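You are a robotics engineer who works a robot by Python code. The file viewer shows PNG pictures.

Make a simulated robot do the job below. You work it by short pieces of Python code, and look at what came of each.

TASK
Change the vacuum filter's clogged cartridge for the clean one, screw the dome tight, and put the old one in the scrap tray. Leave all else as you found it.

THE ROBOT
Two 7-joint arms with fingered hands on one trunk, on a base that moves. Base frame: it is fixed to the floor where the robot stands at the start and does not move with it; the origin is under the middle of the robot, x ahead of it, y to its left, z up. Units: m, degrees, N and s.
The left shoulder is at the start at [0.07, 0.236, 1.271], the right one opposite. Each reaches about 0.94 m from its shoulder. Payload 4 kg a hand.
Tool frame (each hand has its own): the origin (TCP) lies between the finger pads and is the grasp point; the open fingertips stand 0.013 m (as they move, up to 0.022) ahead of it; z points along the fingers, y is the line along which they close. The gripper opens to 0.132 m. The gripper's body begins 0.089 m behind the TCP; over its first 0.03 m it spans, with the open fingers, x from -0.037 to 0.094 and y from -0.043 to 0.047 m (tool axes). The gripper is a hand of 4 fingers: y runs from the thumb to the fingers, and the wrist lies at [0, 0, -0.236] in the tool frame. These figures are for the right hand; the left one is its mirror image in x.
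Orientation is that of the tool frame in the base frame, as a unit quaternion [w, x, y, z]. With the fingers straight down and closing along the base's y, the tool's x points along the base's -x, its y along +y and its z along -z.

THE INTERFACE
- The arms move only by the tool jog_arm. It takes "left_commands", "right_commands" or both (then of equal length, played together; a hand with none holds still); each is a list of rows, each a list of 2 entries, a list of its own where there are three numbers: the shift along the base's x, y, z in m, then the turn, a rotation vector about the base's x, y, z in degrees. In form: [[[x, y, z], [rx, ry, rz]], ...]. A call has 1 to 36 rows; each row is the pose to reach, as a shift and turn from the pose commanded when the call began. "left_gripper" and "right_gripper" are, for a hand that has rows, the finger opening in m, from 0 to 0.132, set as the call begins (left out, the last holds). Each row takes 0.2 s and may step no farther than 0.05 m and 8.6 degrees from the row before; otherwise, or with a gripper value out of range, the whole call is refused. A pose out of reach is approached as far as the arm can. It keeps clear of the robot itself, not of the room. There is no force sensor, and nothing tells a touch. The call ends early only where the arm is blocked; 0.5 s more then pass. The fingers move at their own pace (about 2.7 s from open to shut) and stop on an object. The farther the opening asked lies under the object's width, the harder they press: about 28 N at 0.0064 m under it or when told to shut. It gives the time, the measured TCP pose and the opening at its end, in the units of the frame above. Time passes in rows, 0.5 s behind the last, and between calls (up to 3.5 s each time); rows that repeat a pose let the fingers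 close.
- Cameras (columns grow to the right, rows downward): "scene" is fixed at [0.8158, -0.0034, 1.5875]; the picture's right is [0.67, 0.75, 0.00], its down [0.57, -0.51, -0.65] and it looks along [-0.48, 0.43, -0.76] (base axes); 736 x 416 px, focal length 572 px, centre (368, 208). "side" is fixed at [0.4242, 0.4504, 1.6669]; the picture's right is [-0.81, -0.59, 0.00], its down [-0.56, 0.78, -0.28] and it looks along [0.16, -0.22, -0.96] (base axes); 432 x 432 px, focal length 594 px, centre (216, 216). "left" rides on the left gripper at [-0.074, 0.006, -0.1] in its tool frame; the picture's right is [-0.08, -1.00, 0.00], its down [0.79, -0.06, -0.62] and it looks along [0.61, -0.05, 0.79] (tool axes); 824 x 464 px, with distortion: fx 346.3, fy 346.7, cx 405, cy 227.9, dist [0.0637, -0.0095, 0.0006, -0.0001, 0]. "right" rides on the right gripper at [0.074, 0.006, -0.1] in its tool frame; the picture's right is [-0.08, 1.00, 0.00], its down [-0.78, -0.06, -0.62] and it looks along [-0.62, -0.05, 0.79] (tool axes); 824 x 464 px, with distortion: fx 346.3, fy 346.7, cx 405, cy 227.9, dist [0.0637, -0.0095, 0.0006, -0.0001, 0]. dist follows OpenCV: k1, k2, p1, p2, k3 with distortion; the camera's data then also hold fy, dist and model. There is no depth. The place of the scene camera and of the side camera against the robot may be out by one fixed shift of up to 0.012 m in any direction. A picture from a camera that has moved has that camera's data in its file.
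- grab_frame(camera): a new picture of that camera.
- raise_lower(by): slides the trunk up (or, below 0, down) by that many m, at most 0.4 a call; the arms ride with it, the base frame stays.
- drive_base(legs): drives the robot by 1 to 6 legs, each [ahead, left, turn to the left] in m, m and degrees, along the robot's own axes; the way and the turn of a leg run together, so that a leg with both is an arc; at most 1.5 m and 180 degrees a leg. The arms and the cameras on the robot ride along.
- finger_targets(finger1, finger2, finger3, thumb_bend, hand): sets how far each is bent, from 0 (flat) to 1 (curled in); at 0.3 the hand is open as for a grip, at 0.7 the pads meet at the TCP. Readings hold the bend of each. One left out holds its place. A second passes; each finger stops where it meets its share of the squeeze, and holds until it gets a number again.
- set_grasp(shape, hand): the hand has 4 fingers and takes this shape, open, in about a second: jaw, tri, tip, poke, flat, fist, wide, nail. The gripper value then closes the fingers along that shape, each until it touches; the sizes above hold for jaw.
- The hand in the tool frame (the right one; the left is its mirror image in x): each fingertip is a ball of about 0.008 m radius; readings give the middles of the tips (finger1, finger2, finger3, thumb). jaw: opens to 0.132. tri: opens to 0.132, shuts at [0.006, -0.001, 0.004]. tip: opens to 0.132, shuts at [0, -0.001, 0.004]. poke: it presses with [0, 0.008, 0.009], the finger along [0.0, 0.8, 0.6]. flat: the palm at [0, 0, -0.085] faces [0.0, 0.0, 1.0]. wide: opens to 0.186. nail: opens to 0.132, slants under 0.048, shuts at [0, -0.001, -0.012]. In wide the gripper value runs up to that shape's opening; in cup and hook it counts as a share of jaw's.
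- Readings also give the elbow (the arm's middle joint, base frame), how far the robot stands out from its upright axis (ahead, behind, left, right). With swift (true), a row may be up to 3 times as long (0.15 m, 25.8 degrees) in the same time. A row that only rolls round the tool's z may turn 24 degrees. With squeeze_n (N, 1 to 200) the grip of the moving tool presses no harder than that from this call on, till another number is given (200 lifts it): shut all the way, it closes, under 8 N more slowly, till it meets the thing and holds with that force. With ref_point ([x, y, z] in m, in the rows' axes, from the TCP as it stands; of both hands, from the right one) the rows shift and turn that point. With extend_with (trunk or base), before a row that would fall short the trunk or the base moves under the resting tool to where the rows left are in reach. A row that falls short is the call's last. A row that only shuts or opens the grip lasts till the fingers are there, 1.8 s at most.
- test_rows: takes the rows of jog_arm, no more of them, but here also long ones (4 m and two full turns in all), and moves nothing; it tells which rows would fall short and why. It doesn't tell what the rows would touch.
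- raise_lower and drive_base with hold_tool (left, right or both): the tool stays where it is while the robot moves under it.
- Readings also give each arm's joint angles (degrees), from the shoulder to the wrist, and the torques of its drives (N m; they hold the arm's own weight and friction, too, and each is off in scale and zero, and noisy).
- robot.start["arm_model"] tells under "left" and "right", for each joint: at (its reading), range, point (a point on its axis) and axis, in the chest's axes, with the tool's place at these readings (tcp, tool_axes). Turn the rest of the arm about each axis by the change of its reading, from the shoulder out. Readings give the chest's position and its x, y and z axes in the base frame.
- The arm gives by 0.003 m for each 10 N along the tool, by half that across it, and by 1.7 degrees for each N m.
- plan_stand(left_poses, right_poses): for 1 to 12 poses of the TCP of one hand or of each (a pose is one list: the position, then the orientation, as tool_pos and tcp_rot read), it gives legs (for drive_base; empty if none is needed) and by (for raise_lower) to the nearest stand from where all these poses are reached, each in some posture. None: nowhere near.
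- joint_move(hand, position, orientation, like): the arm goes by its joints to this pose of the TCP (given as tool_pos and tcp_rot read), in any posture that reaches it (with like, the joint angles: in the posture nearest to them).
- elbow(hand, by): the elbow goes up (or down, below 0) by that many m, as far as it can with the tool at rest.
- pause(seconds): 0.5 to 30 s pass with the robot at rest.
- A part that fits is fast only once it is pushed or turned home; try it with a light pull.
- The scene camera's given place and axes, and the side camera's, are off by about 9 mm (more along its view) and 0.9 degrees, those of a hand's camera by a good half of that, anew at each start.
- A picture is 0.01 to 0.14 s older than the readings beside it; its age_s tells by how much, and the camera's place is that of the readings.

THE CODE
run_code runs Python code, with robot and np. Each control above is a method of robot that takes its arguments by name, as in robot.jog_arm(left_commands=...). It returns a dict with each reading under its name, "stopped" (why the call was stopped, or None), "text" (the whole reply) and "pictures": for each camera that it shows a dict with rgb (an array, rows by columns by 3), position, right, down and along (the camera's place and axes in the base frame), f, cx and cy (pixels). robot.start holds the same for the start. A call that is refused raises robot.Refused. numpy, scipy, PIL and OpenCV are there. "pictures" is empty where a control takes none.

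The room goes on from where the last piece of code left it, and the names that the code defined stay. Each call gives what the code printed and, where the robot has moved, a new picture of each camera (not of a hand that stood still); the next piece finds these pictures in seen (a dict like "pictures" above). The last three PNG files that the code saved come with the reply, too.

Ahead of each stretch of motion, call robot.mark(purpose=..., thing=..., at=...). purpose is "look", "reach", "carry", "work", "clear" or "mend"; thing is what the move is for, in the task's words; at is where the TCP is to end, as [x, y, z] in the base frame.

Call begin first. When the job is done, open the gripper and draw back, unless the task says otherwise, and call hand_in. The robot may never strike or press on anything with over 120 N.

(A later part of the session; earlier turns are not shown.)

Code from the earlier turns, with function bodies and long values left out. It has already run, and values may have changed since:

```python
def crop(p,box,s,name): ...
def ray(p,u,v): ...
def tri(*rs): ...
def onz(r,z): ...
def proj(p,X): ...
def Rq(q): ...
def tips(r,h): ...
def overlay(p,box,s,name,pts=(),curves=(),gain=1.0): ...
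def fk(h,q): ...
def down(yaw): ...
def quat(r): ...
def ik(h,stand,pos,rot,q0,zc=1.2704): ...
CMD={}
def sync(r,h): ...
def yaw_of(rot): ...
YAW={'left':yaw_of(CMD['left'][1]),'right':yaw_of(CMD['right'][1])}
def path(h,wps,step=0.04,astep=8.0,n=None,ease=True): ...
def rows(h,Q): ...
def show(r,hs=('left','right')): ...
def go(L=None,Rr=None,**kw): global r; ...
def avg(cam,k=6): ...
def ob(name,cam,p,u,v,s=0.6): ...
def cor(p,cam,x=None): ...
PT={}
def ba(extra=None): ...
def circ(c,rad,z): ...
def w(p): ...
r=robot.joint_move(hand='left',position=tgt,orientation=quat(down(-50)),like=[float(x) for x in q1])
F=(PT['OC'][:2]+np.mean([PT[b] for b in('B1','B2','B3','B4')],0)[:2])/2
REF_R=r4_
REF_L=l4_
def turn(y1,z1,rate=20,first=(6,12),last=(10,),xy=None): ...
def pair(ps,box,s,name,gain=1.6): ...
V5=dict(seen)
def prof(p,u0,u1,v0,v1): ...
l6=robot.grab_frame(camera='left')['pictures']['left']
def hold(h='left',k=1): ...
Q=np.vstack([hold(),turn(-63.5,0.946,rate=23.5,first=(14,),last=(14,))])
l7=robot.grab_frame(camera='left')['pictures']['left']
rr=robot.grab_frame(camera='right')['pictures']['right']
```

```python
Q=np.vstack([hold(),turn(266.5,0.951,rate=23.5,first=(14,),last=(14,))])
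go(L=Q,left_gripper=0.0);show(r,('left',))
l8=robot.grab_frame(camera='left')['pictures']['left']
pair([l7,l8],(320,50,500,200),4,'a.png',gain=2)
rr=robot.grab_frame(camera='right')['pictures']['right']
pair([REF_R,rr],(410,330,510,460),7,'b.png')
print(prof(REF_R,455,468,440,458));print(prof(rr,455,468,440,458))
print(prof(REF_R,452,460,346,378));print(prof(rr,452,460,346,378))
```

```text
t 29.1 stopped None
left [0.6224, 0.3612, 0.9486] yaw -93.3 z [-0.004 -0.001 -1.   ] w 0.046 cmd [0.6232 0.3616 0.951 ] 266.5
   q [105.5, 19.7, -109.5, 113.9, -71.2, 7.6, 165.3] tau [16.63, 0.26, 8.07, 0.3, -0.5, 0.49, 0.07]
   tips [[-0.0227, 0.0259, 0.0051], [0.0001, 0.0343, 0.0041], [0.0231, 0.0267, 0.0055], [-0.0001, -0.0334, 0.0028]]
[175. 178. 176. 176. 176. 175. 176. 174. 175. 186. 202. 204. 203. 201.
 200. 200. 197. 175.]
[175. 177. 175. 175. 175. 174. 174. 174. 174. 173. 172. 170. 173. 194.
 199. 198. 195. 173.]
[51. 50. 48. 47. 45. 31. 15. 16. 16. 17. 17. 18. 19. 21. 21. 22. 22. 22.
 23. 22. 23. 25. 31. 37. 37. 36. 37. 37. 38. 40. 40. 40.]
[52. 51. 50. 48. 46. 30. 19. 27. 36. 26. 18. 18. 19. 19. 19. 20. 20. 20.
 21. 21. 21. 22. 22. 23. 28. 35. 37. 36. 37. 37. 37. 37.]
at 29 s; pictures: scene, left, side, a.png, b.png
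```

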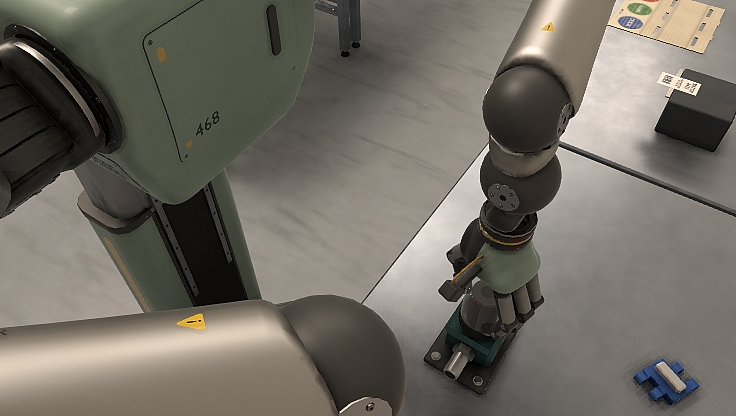

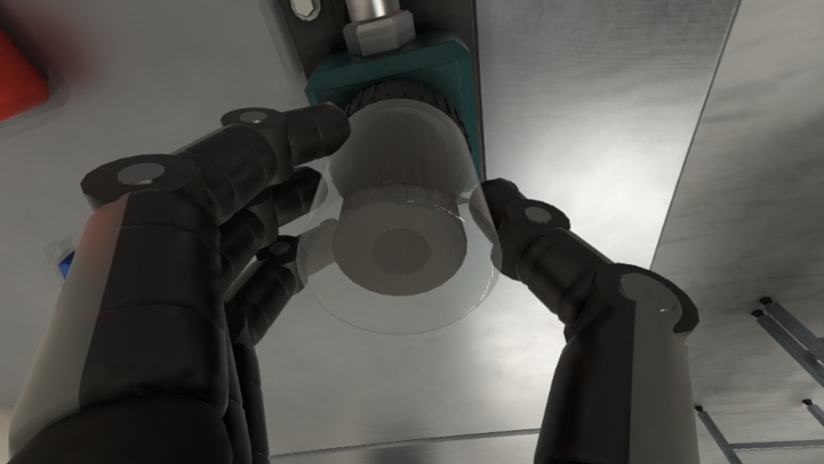

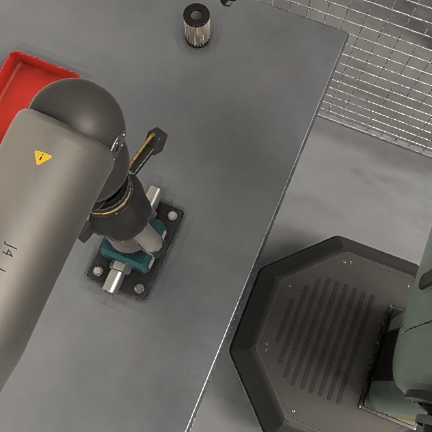

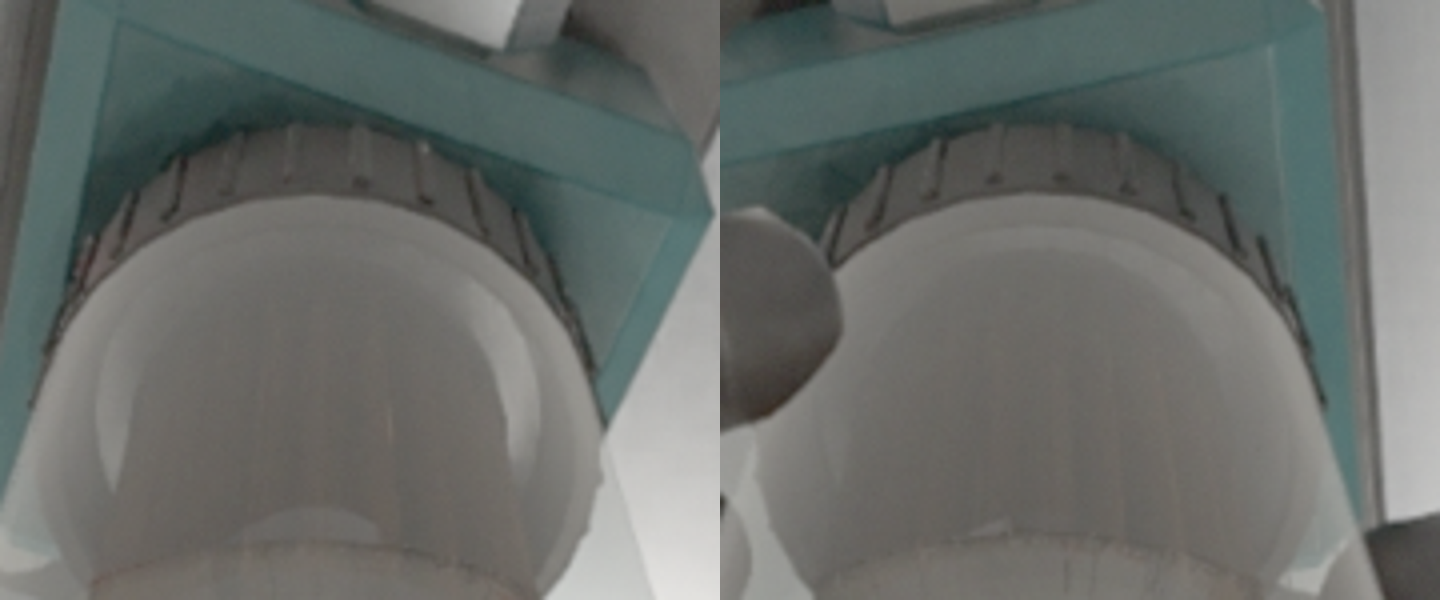

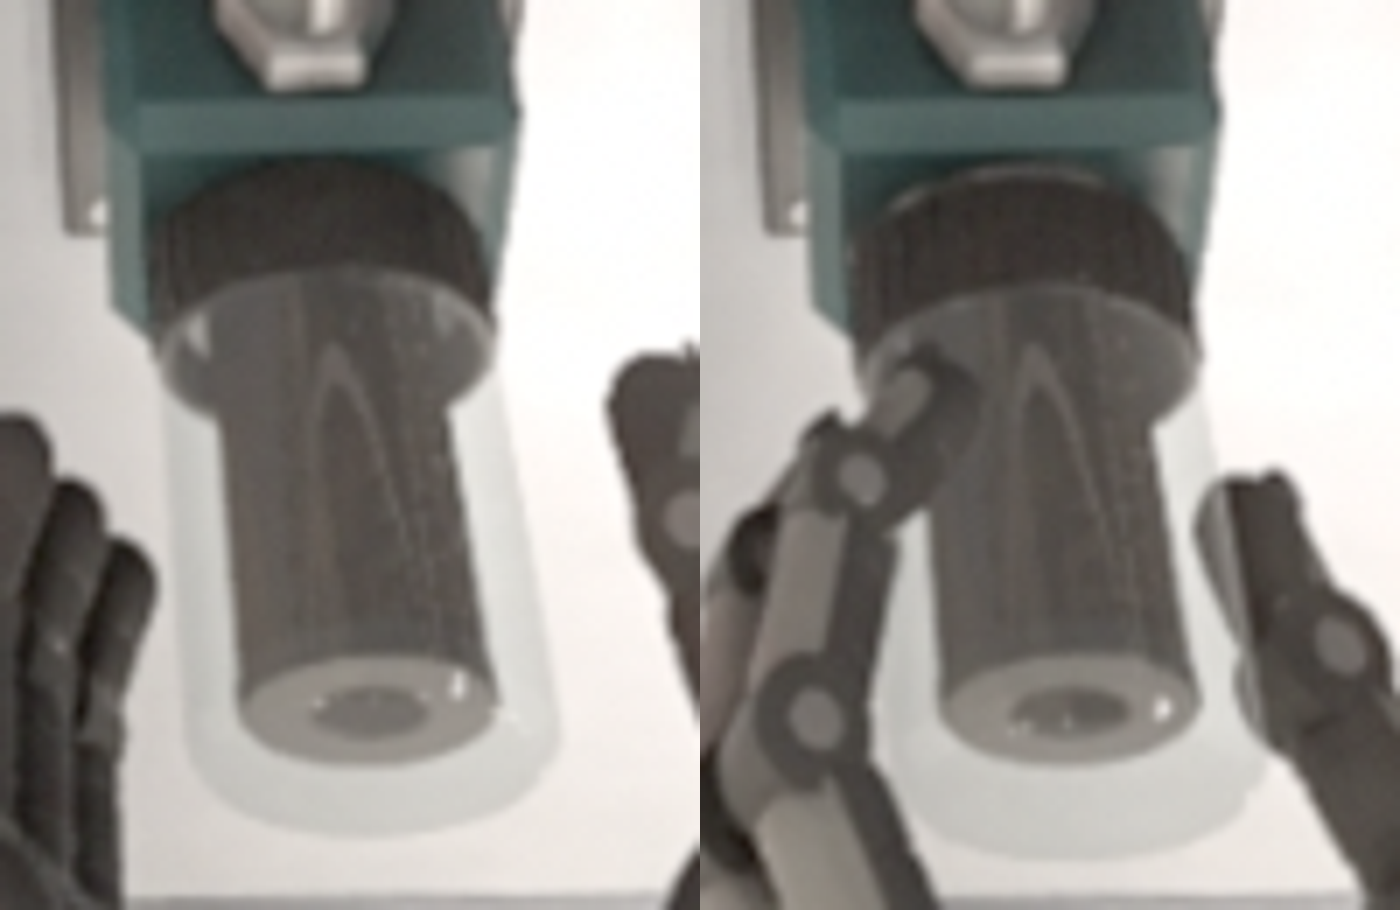

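```python
Q=np.vstack([hold(),turn(-63.5,0.948,rate=23.5,first=(14,),last=(14,))])
go(L=Q,left_gripper=0.072);show(r,('left',))
rr0=robot.grab_frame(camera='right')['pictures']['right']
print(prof(rr0,455,468,440,458))
if not r['stopped']:
    Q=np.vstack([hold(),turn(266.5,0.9535,rate=23.5,first=(14,),last=(14,))])
    go(L=Q,left_gripper=0.0);show(r,('left',))
l9=robot.grab_frame(camera='left')['pictures']['left']
rr=robot.grab_frame(camera='right')['pictures']['right']
pair([rr0,rr],(410,330,510,464),7,'b.png')
print(prof(rr,455,468,440,464))
print(prof(rr,452,460,346,378))
```

```text
t 33.7 stopped None
left [0.6221, 0.3612, 0.9481] yaw -63.8 z [-0.002  0.004 -1.   ] w 0.0723 cmd [0.6232 0.3616 0.948 ] -63.5
   q [122.6, 10.3, -131.0, 116.2, -46.7, 15.1, -157.9] tau [15.47, 0.7, 4.67, -2.62, 0.02, 0.11, 0.03]
   tips [[-0.023, 0.0444, 0.0052], [0.0009, 0.0442, 0.0045], [0.0225, 0.0441, 0.0047], [0.0, -0.0455, 0.0038]]
[158. 161. 160. 159. 159. 159. 159. 158. 158. 158. 157. 155. 158. 175.
 181. 181. 178. 156.]
t 38.1 stopped None
left [0.6218, 0.3626, 0.9506] yaw -93.4 z [ 0.003 -0.003 -1.   ] w 0.0456 cmd [0.6232 0.3616 0.9535] 266.5
   q [105.9, 19.9, -109.6, 114.3, -71.1, 7.7, 165.5] tau [18.02, -0.22, 8.99, -0.7, 0.0, 0.23, 0.01]
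   tips [[-0.0234, 0.0253, 0.0059], [0.0003, 0.0354, 0.0054], [0.0234, 0.0257, 0.0052], [0.0004, -0.0347, 0.0031]]
[176. 177. 175. 174. 174. 174. 174. 174. 174. 173. 172. 172. 171. 168.
 172. 193. 196. 170. 136. 131. 160. 201. 205. 202.]
[53. 52. 51. 51. 48. 30. 19. 28. 37. 38. 31. 20. 18. 19. 20. 20. 20. 20.
 21. 21. 22. 22. 22. 23. 23. 24. 33. 45. 39. 36. 37. 37.]
at 38 s; pictures: scene, side, b.png
```

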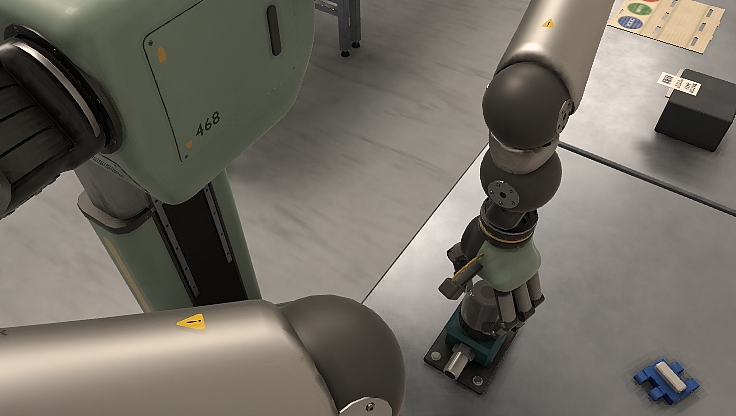

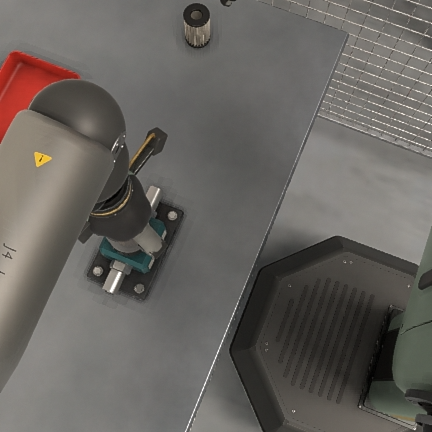

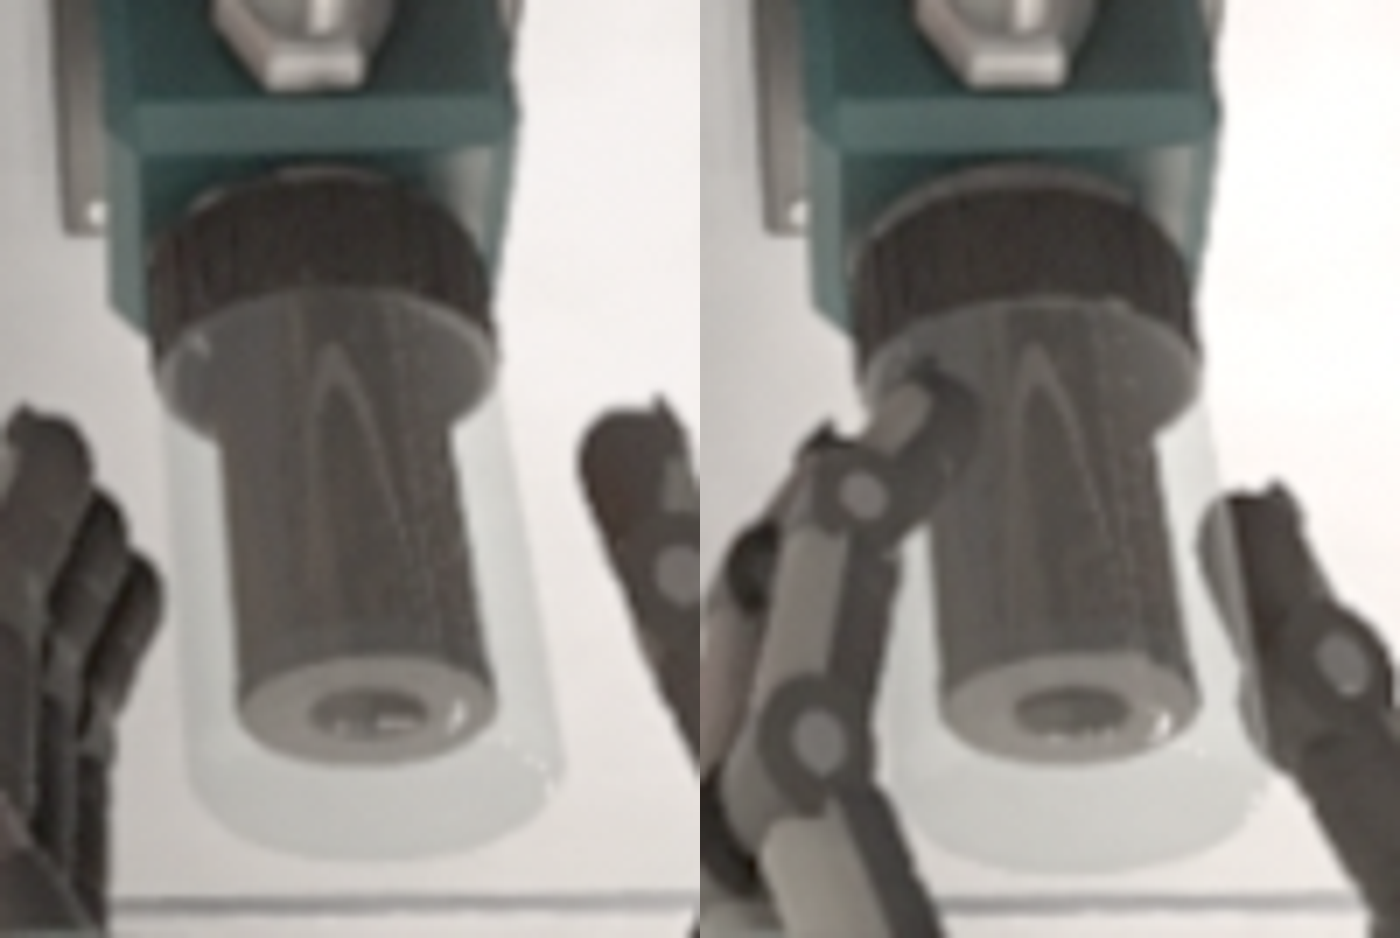

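```python
Q=np.vstack([hold(),turn(-63.5,0.950,rate=23.5,first=(14,),last=(14,))])
go(L=Q,left_gripper=0.072);show(r,('left',))
rr0=robot.grab_frame(camera='right')['pictures']['right']
print(prof(rr0,455,468,440,464))
if not r['stopped']:
    Q=np.vstack([hold(),turn(266.5,0.9555,rate=23.5,first=(14,),last=(14,))])
    go(L=Q,left_gripper=0.0);show(r,('left',))
l10=robot.grab_frame(camera='left')['pictures']['left']
rr=robot.grab_frame(camera='right')['pictures']['right']
pair([rr0,rr],(410,330,510,464),7,'b.png')
print(prof(rr,455,468,440,464))
print(prof(rr,452,460,346,382))
```

```text
t 42.8 stopped None
left [0.6236, 0.3611, 0.9502] yaw -64.0 z [-0.     0.007 -1.   ] w 0.0722 cmd [0.6232 0.3616 0.95  ] -63.5
   q [123.1, 10.1, -131.1, 116.2, -46.4, 15.6, -158.0] tau [14.71, 0.91, 4.8, -2.29, -0.06, 0.11, -0.01]
   tips [[-0.0232, 0.0438, 0.0054], [-0.0006, 0.0446, 0.0047], [0.0229, 0.0438, 0.0051], [-0.0003, -0.0458, 0.003]]
[164. 166. 164. 164. 163. 163. 163. 162. 162. 162. 162. 161. 160. 157.
 161. 181. 183. 158. 126. 125. 153. 188. 191. 189.]
t 47.6 stopped None
left [0.6227, 0.3615, 0.9546] yaw -93.4 z [ 0.004 -0.002 -1.   ] w 0.0463 cmd [0.6232 0.3616 0.9555] 266.5
   q [106.5, 19.8, -109.5, 114.3, -71.0, 8.3, 165.7] tau [16.24, -0.59, 7.27, -0.72, -0.12, 0.12, 0.07]
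   tips [[-0.0231, 0.0249, 0.0047], [0.0008, 0.0346, 0.0045], [0.023, 0.026, 0.0048], [0.0004, -0.0343, 0.0037]]
[168. 177. 172. 169. 168. 169. 168. 168. 168. 167. 167. 166. 166. 165.
 165. 164. 164. 156. 130. 116. 135. 189. 199. 196.]
[52. 52. 52. 51. 50. 41. 23. 27. 47. 51. 60. 58. 55. 57. 51. 32. 21. 20.
 21. 21. 21. 21. 21. 21. 21. 21. 21. 21. 22. 23. 25. 32. 36. 36. 37. 42.]
at 48 s; pictures: scene, left, side, b.png
```

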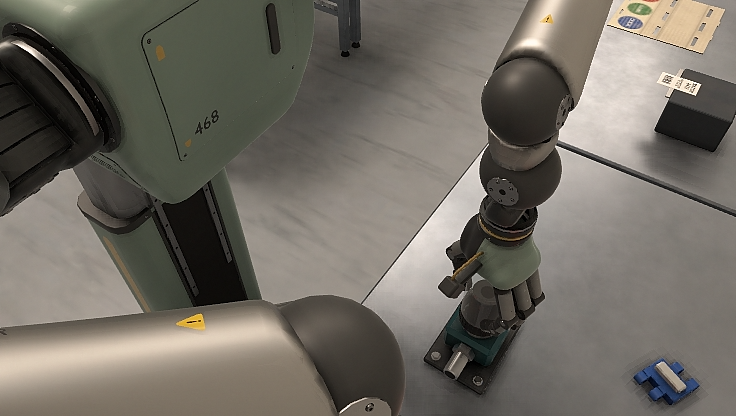

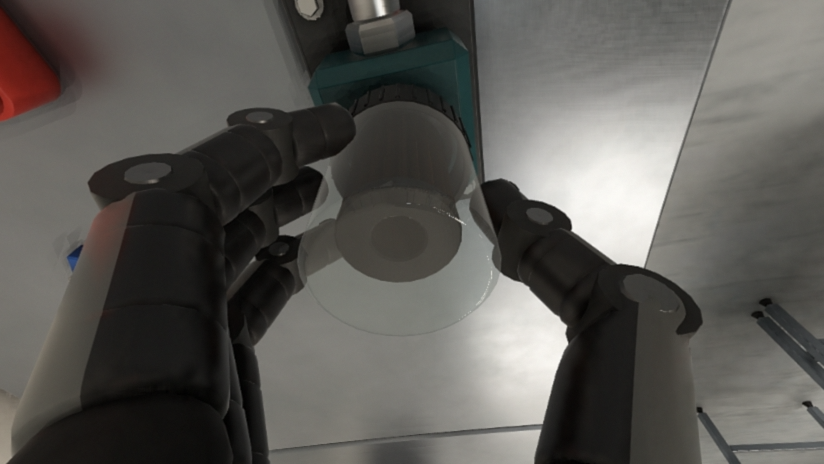

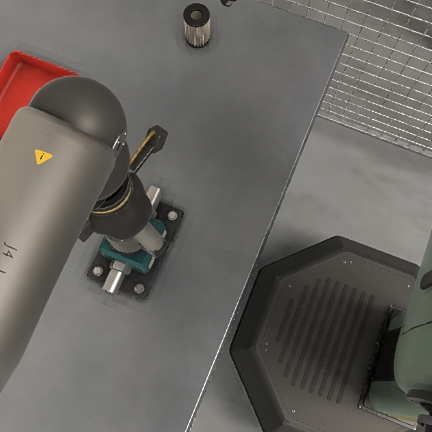

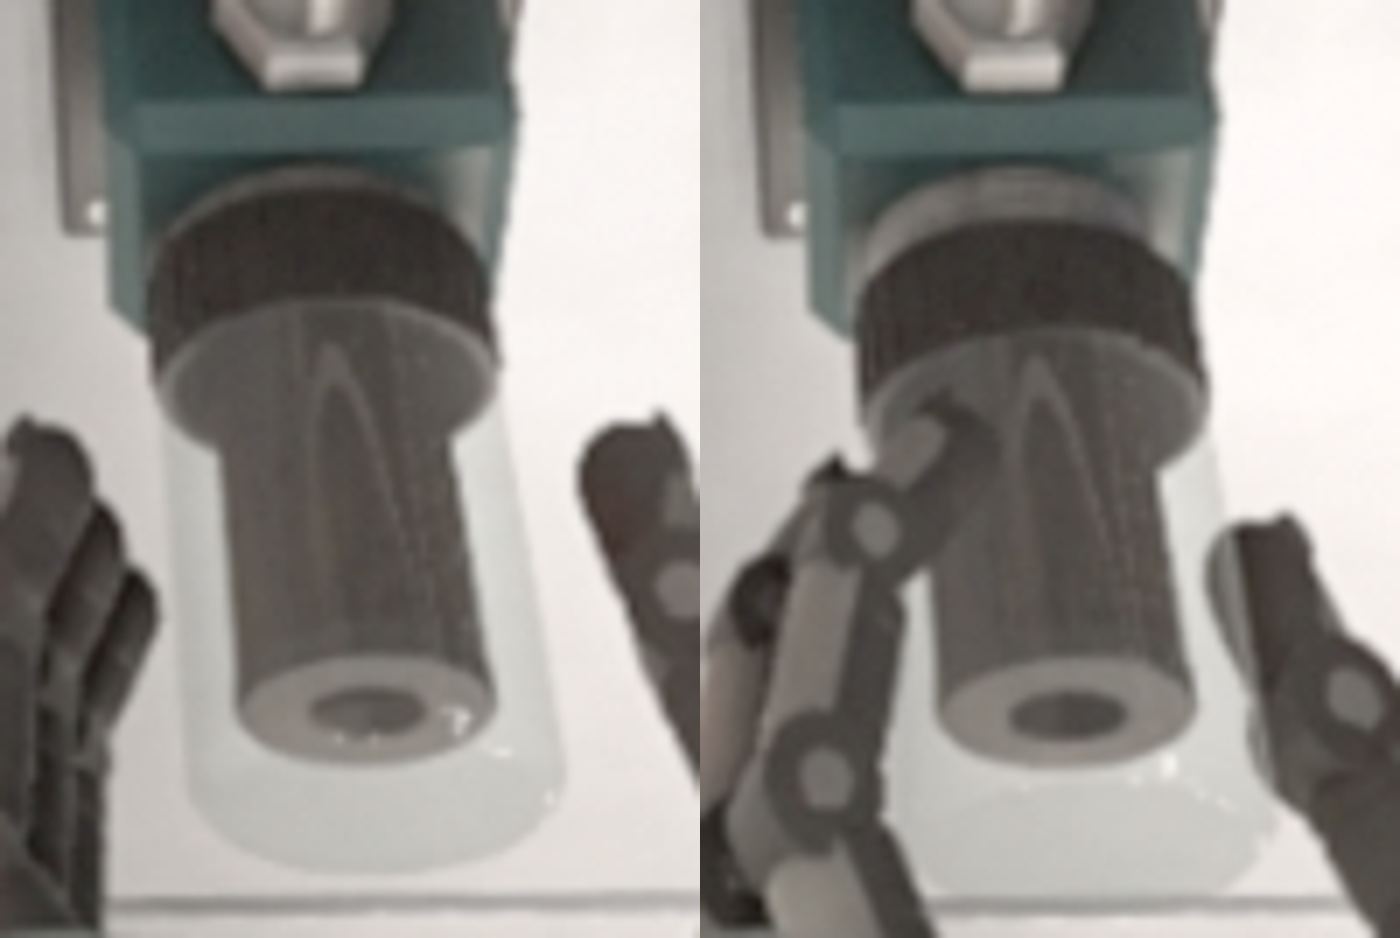

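```python
RFREE=r; LFREE=l10
robot.mark(purpose="carry",thing="dome",at=[*map(float,F),1.04])
zs=[0.959,0.965,0.975,0.99,1.008,1.026,1.04]
go(L=np.array([[*F,z,266.5] for z in zs]));show(r,('left',))
rr=robot.grab_frame(camera='right')['pictures']['right']
overlay(rr,(410,330,510,464),7,'a.png',gain=1.6)
sc2=robot.grab_frame(camera='scene')['pictures']['scene']
overlay(sc2,(420,230,560,400),6,'b.png',gain=1.5)
```

```text
t 49.4 stopped None
left [0.6225, 0.3613, 1.0414] yaw -93.4 z [ 0.004 -0.002 -1.   ] w 0.0463 cmd [0.6232 0.3616 1.04  ] 266.5
   q [117.1, 21.1, -106.0, 115.7, -73.5, 19.9, 166.4] tau [15.18, 0.56, 6.86, -2.22, -0.16, 0.09, -0.05]
   tips [[-0.0231, 0.0249, 0.0047], [0.0008, 0.0346, 0.0045], [0.023, 0.026, 0.0048], [0.0004, -0.0343, 0.0037]]
at 49 s; pictures: scene, left, side, a.png, b.png
```

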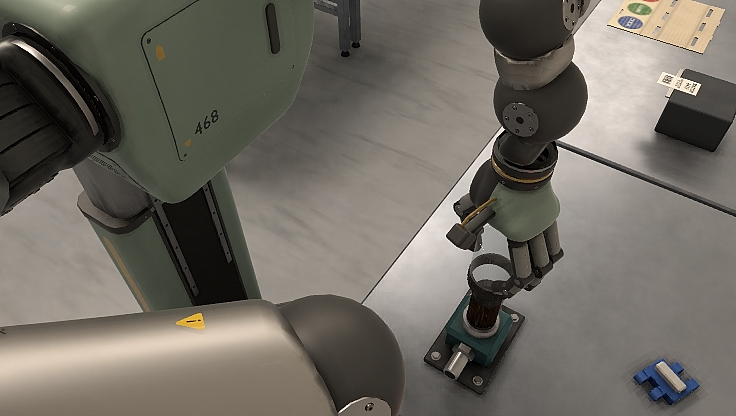

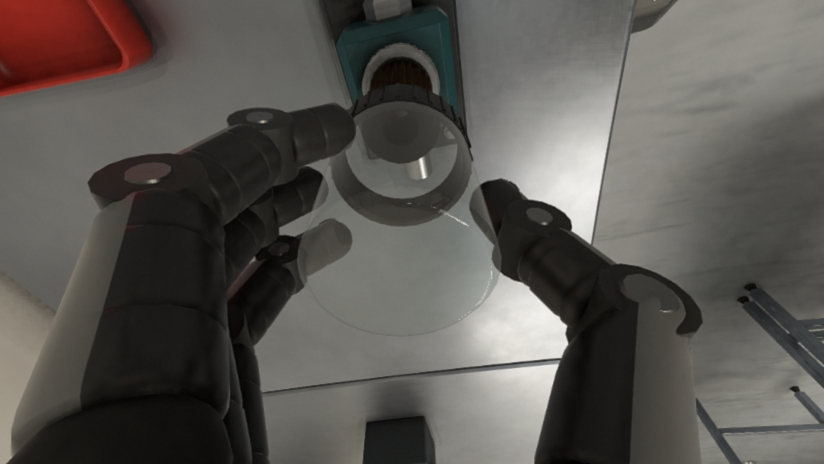

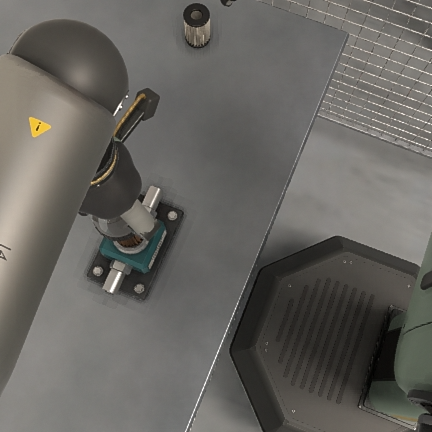

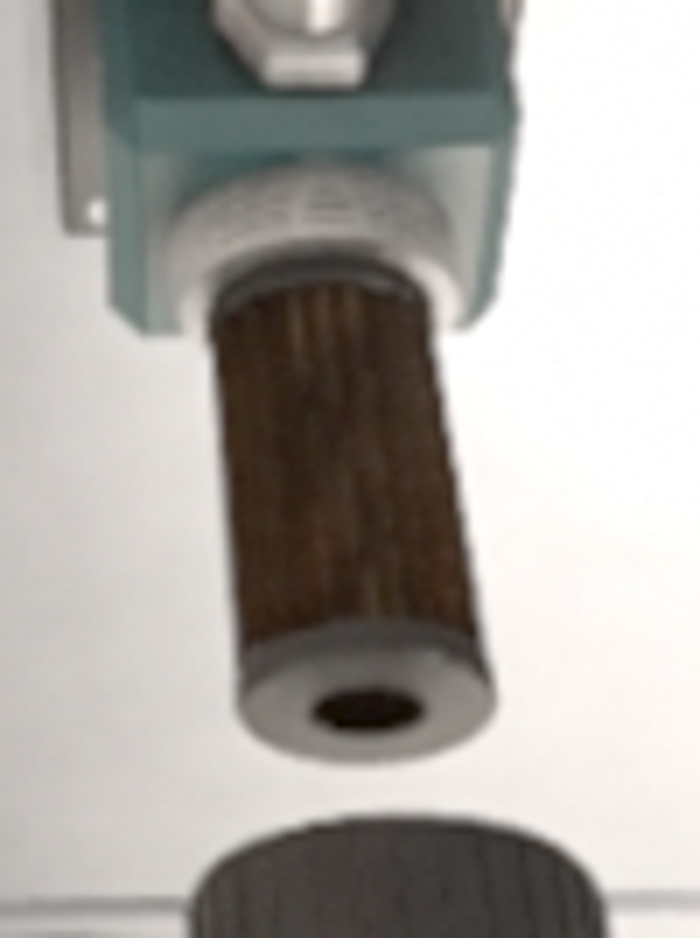

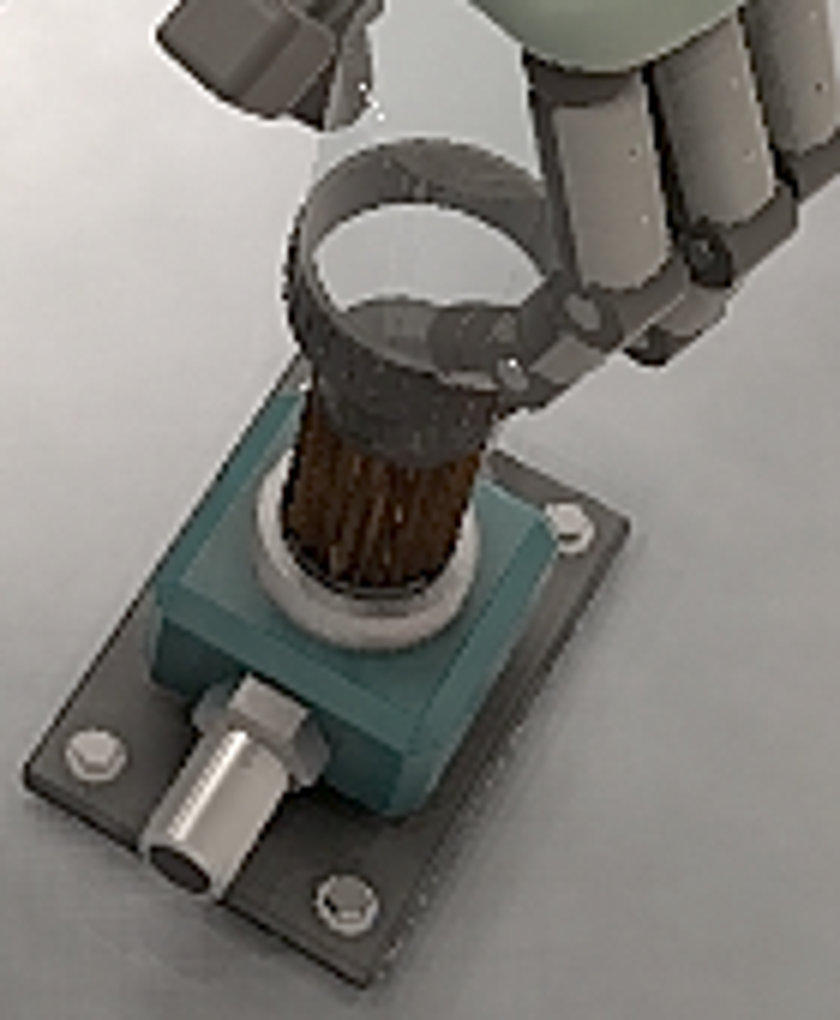

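```python
REF_OLD_R=rr; REF_OLD_S=sc2; REF_OLD_L=seen['left']
robot.mark(purpose="reach",thing="clogged cartridge",at=[*map(float,F),0.957])
QR=path('right',[[0.655,0.27,1.025,104],[0.6245,0.356,0.995,104],[*F,0.957,104]],step=0.036)
QL=path('left',[[0.565,0.60,1.04,266.5]],n=9)
QL=np.vstack([QL,np.repeat(QL[-1:],len(QR)-len(QL),0)])
print(np.c_[QL[:,:3],QR[:,:3]])
tr=robot.test_rows(left_commands=rows('left',QL),right_commands=rows('right',QR));print(tr['text'])
if 'every row is in reach' in tr['text']:
    go(L=QL,Rr=QR,right_gripper=0.066);show(r)
```

```text
[[0.6195 0.3765 1.04   0.7336 0.0657 1.03  ]
 [0.6123 0.4063 1.04   0.721  0.0972 1.0298]
 [0.605  0.4361 1.04   0.7085 0.1287 1.0294]
 [0.5977 0.4659 1.04   0.6963 0.1603 1.0289]
 [0.5904 0.4957 1.04   0.6841 0.192  1.0281]
 [0.5832 0.5255 1.04   0.6722 0.2237 1.027 ]
 [0.5759 0.5553 1.04   0.6603 0.2555 1.0257]
 [0.5686 0.5851 1.04   0.6487 0.2872 1.0232]
 [0.565  0.6    1.04   0.6374 0.3184 1.0165]
 [0.565  0.6    1.04   0.627  0.348  1.0037]
 [0.565  0.6    1.04   0.6234 0.3606 0.9739]
 [0.565  0.6    1.04   0.6232 0.3616 0.957 ]]
every row is in reach
left fingertips at the last pose, as now bent (base frame): [[0.589, 0.576, 1.035], [0.6, 0.598, 1.035], [0.592, 0.621, 1.035], [0.531, 0.602, 1.037]]
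right fingertips at the last pose, as now bent (base frame): [[0.58, 0.326, 0.952], [0.574, 0.348, 0.952], [0.569, 0.37, 0.952], [0.673, 0.373, 0.953]]
t 53.0 stopped None
left [0.5631, 0.6013, 1.0399] yaw -93.5 z [ 0.001  0.001 -1.   ] w 0.0463 cmd [0.565 0.6   1.04 ] 266.5
   q [130.2, 56.0, -124.5, 122.5, -78.7, 17.8, 134.0] tau [11.92, -6.03, 6.81, -2.08, -0.08, 0.05, -0.03]
   tips [[-0.0231, 0.0249, 0.0047], [0.0008, 0.0346, 0.0045], [0.023, 0.026, 0.0048], [0.0004, -0.0343, 0.0037]]
right [0.6234, 0.3598, 0.9575] yaw -256.0 z [ 0.  0. -1.] w 0.0657 cmd [0.6232 0.3616 0.957 ] 104.0
   q [113.3, -0.3, -115.8, 102.3, -59.8, 17.3, 12.3] tau [18.87, 2.92, 8.73, -3.41, 0.06, 0.21, -0.14]
   tips [[0.0229, 0.0403, 0.005], [0.001, 0.0409, 0.0052], [-0.0234, 0.0411, 0.0047], [0.0002, -0.0426, 0.0029]]
at 53 s; pictures: scene, right, left, side
```

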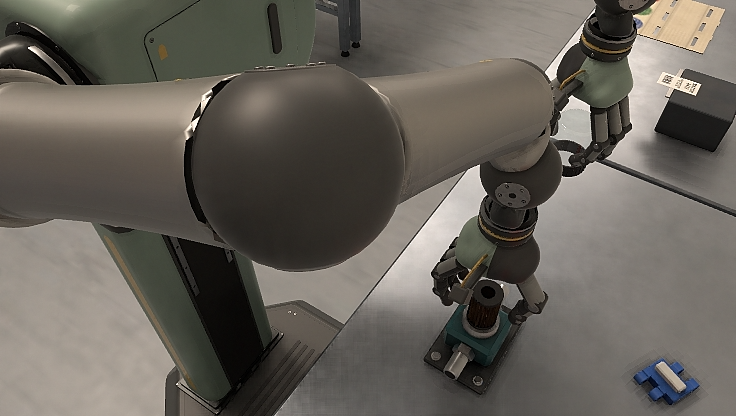

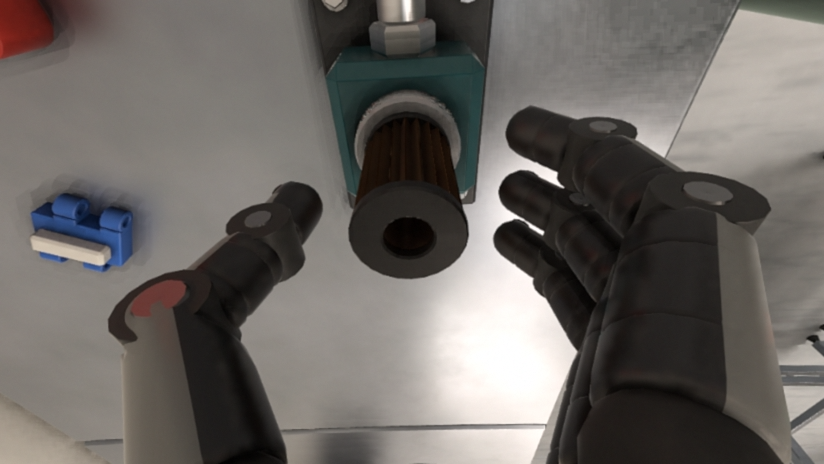

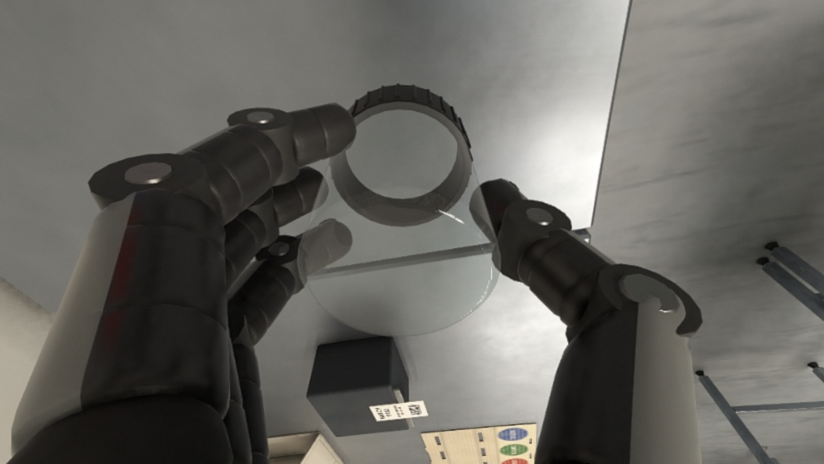

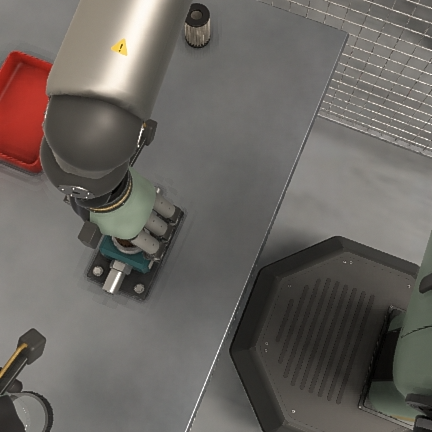

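```python
V6=dict(seen);R6=r
cs=[circ(F,0.02,0.974),circ(F,0.009,0.974),circ(F,0.02,0.914),circ(F,0.025,0.913)]
overlay(cor(V6['right'],'right'),(310,0,510,290),4,'a.png',curves=cs,pts=[(PT[b],0.005) for b in('B1','B2','B3','B4')],gain=1.6)
```

```text
at 53 s; pictures: a.png
```

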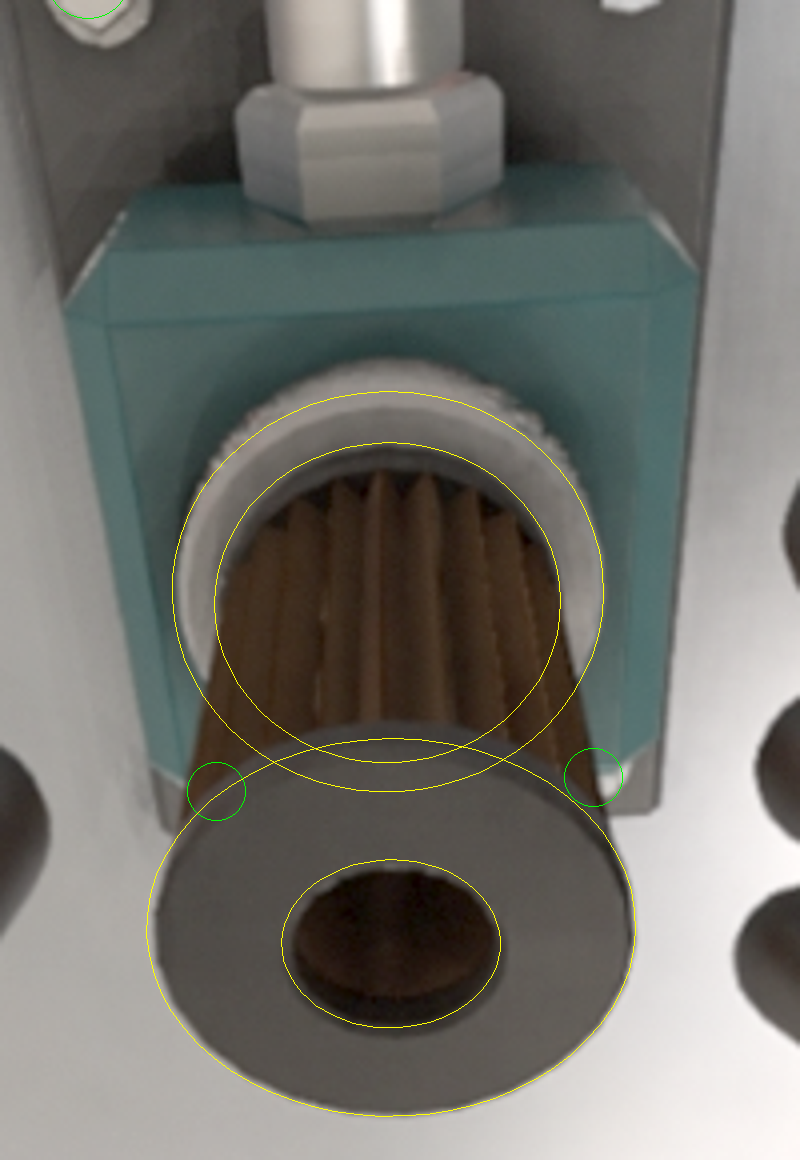

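```python
FR=F+[0.0,0.0018]
go(Rr=np.array([[*FR,0.957,104]]*2),right_gripper=0.0,squeeze_n=20);show(r,('right',))
```

```text
t 53.9 stopped None
right [0.6241, 0.362, 0.9569] yaw -255.9 z [-0.002  0.001 -1.   ] w 0.0475 cmd [0.6232 0.3634 0.957 ] 104.0
   q [113.2, -0.5, -115.9, 101.9, -59.8, 17.4, 12.1] tau [18.99, 2.9, 8.9, -2.39, 0.13, 0.08, -0.09]
   tips [[0.0231, 0.0313, 0.0056], [-0.0002, 0.0307, 0.005], [-0.0228, 0.0306, 0.0054], [-0.0005, -0.0345, 0.0042]]
at 54 s; pictures: scene, right, side
```

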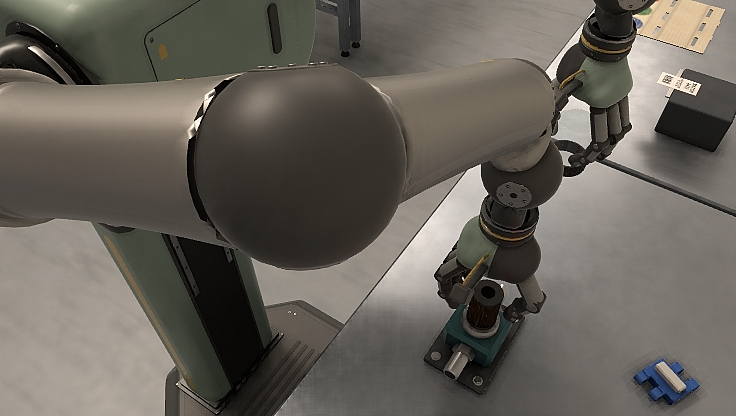

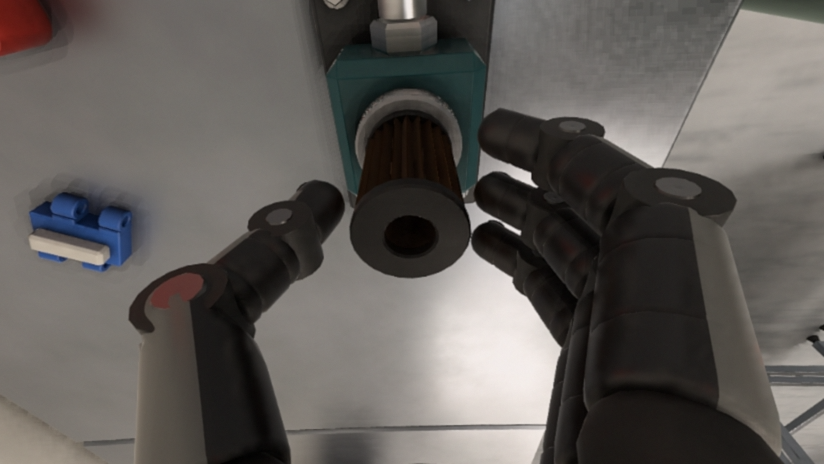

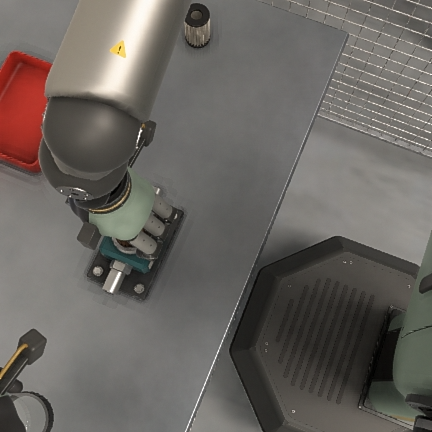

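```python
go(Rr=hold('right'),right_gripper=0.0,squeeze_n=20);show(r,('right',))
R7=r;r7_=robot.grab_frame(camera='right')['pictures']['right']
```

```text
t 55.0 stopped None
right [0.6242, 0.3625, 0.9571] yaw -256.0 z [-0.002  0.001 -1.   ] w 0.0289 cmd [0.6232 0.3634 0.957 ] 104.0
   q [113.2, -0.6, -115.9, 101.8, -59.8, 17.5, 12.1] tau [19.19, 3.02, 8.84, -2.5, 0.15, -0.05, -0.14]
   tips [[0.0232, 0.0146, 0.0045], [-0.0005, 0.0252, 0.0054], [-0.0232, 0.0147, 0.0053], [-0.0004, -0.0289, 0.0041]]
at 55 s; pictures: scene, right, side
```

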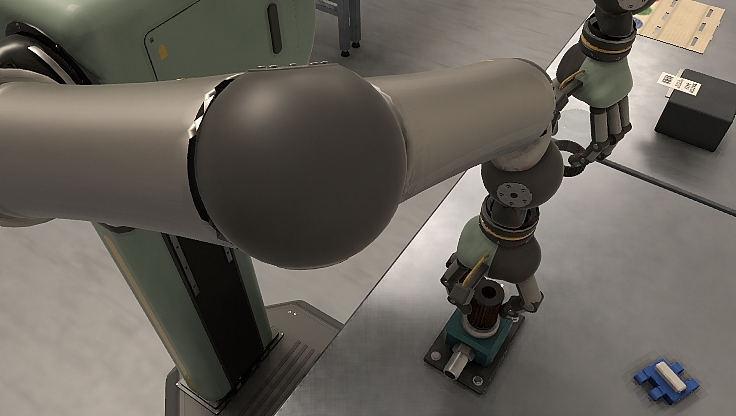

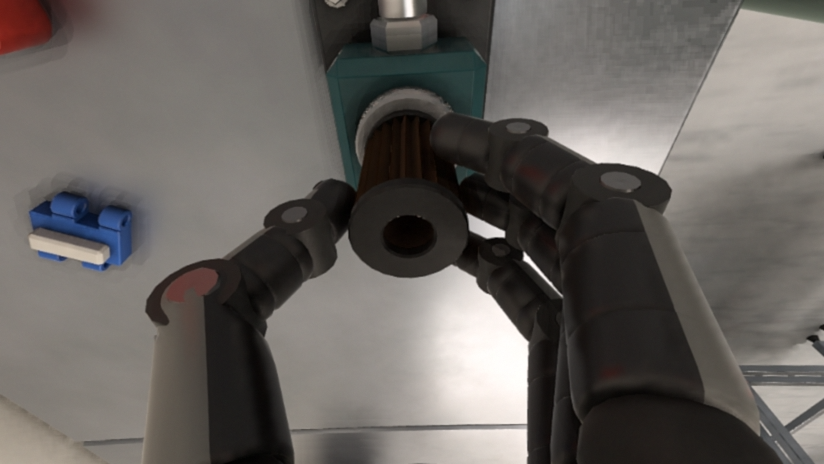

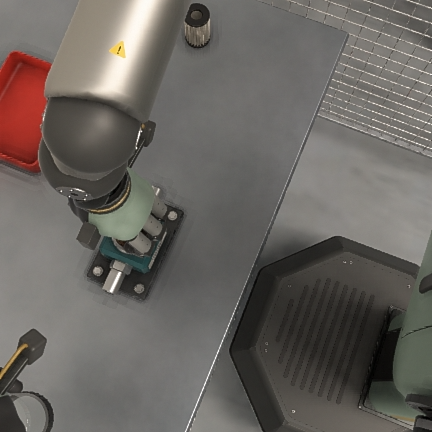

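```python
robot.mark(purpose="work",thing="clogged cartridge",at=[*map(float,FR),1.005])
go(Rr=np.array([[*FR,z,104] for z in (0.959,0.962,0.965)]));show(r,('right',))
lag=0.965-r['right_tool_pos'][2];print('lag',lag)
r8_=robot.grab_frame(camera='right')['pictures']['right']
pair([r7_,r8_],(320,40,500,290),4,'a.png')
```

```text
t 56.1 stopped None
right [0.623, 0.3621, 0.9642] yaw -256.0 z [-0.002  0.001 -1.   ] w 0.0242 cmd [0.6232 0.3634 0.965 ] 104.0
   q [114.0, -0.3, -115.2, 102.2, -60.3, 18.2, 12.3] tau [18.64, 2.76, 8.52, -3.08, 0.06, 0.11, -0.07]
   tips [[0.0231, 0.0066, 0.0039], [-0.0006, 0.0242, 0.0067], [-0.0223, 0.0112, 0.0049], [0.0003, -0.0252, 0.0036]]
lag 0.0008000000000000229
at 56 s; pictures: scene, right, side, a.png
```

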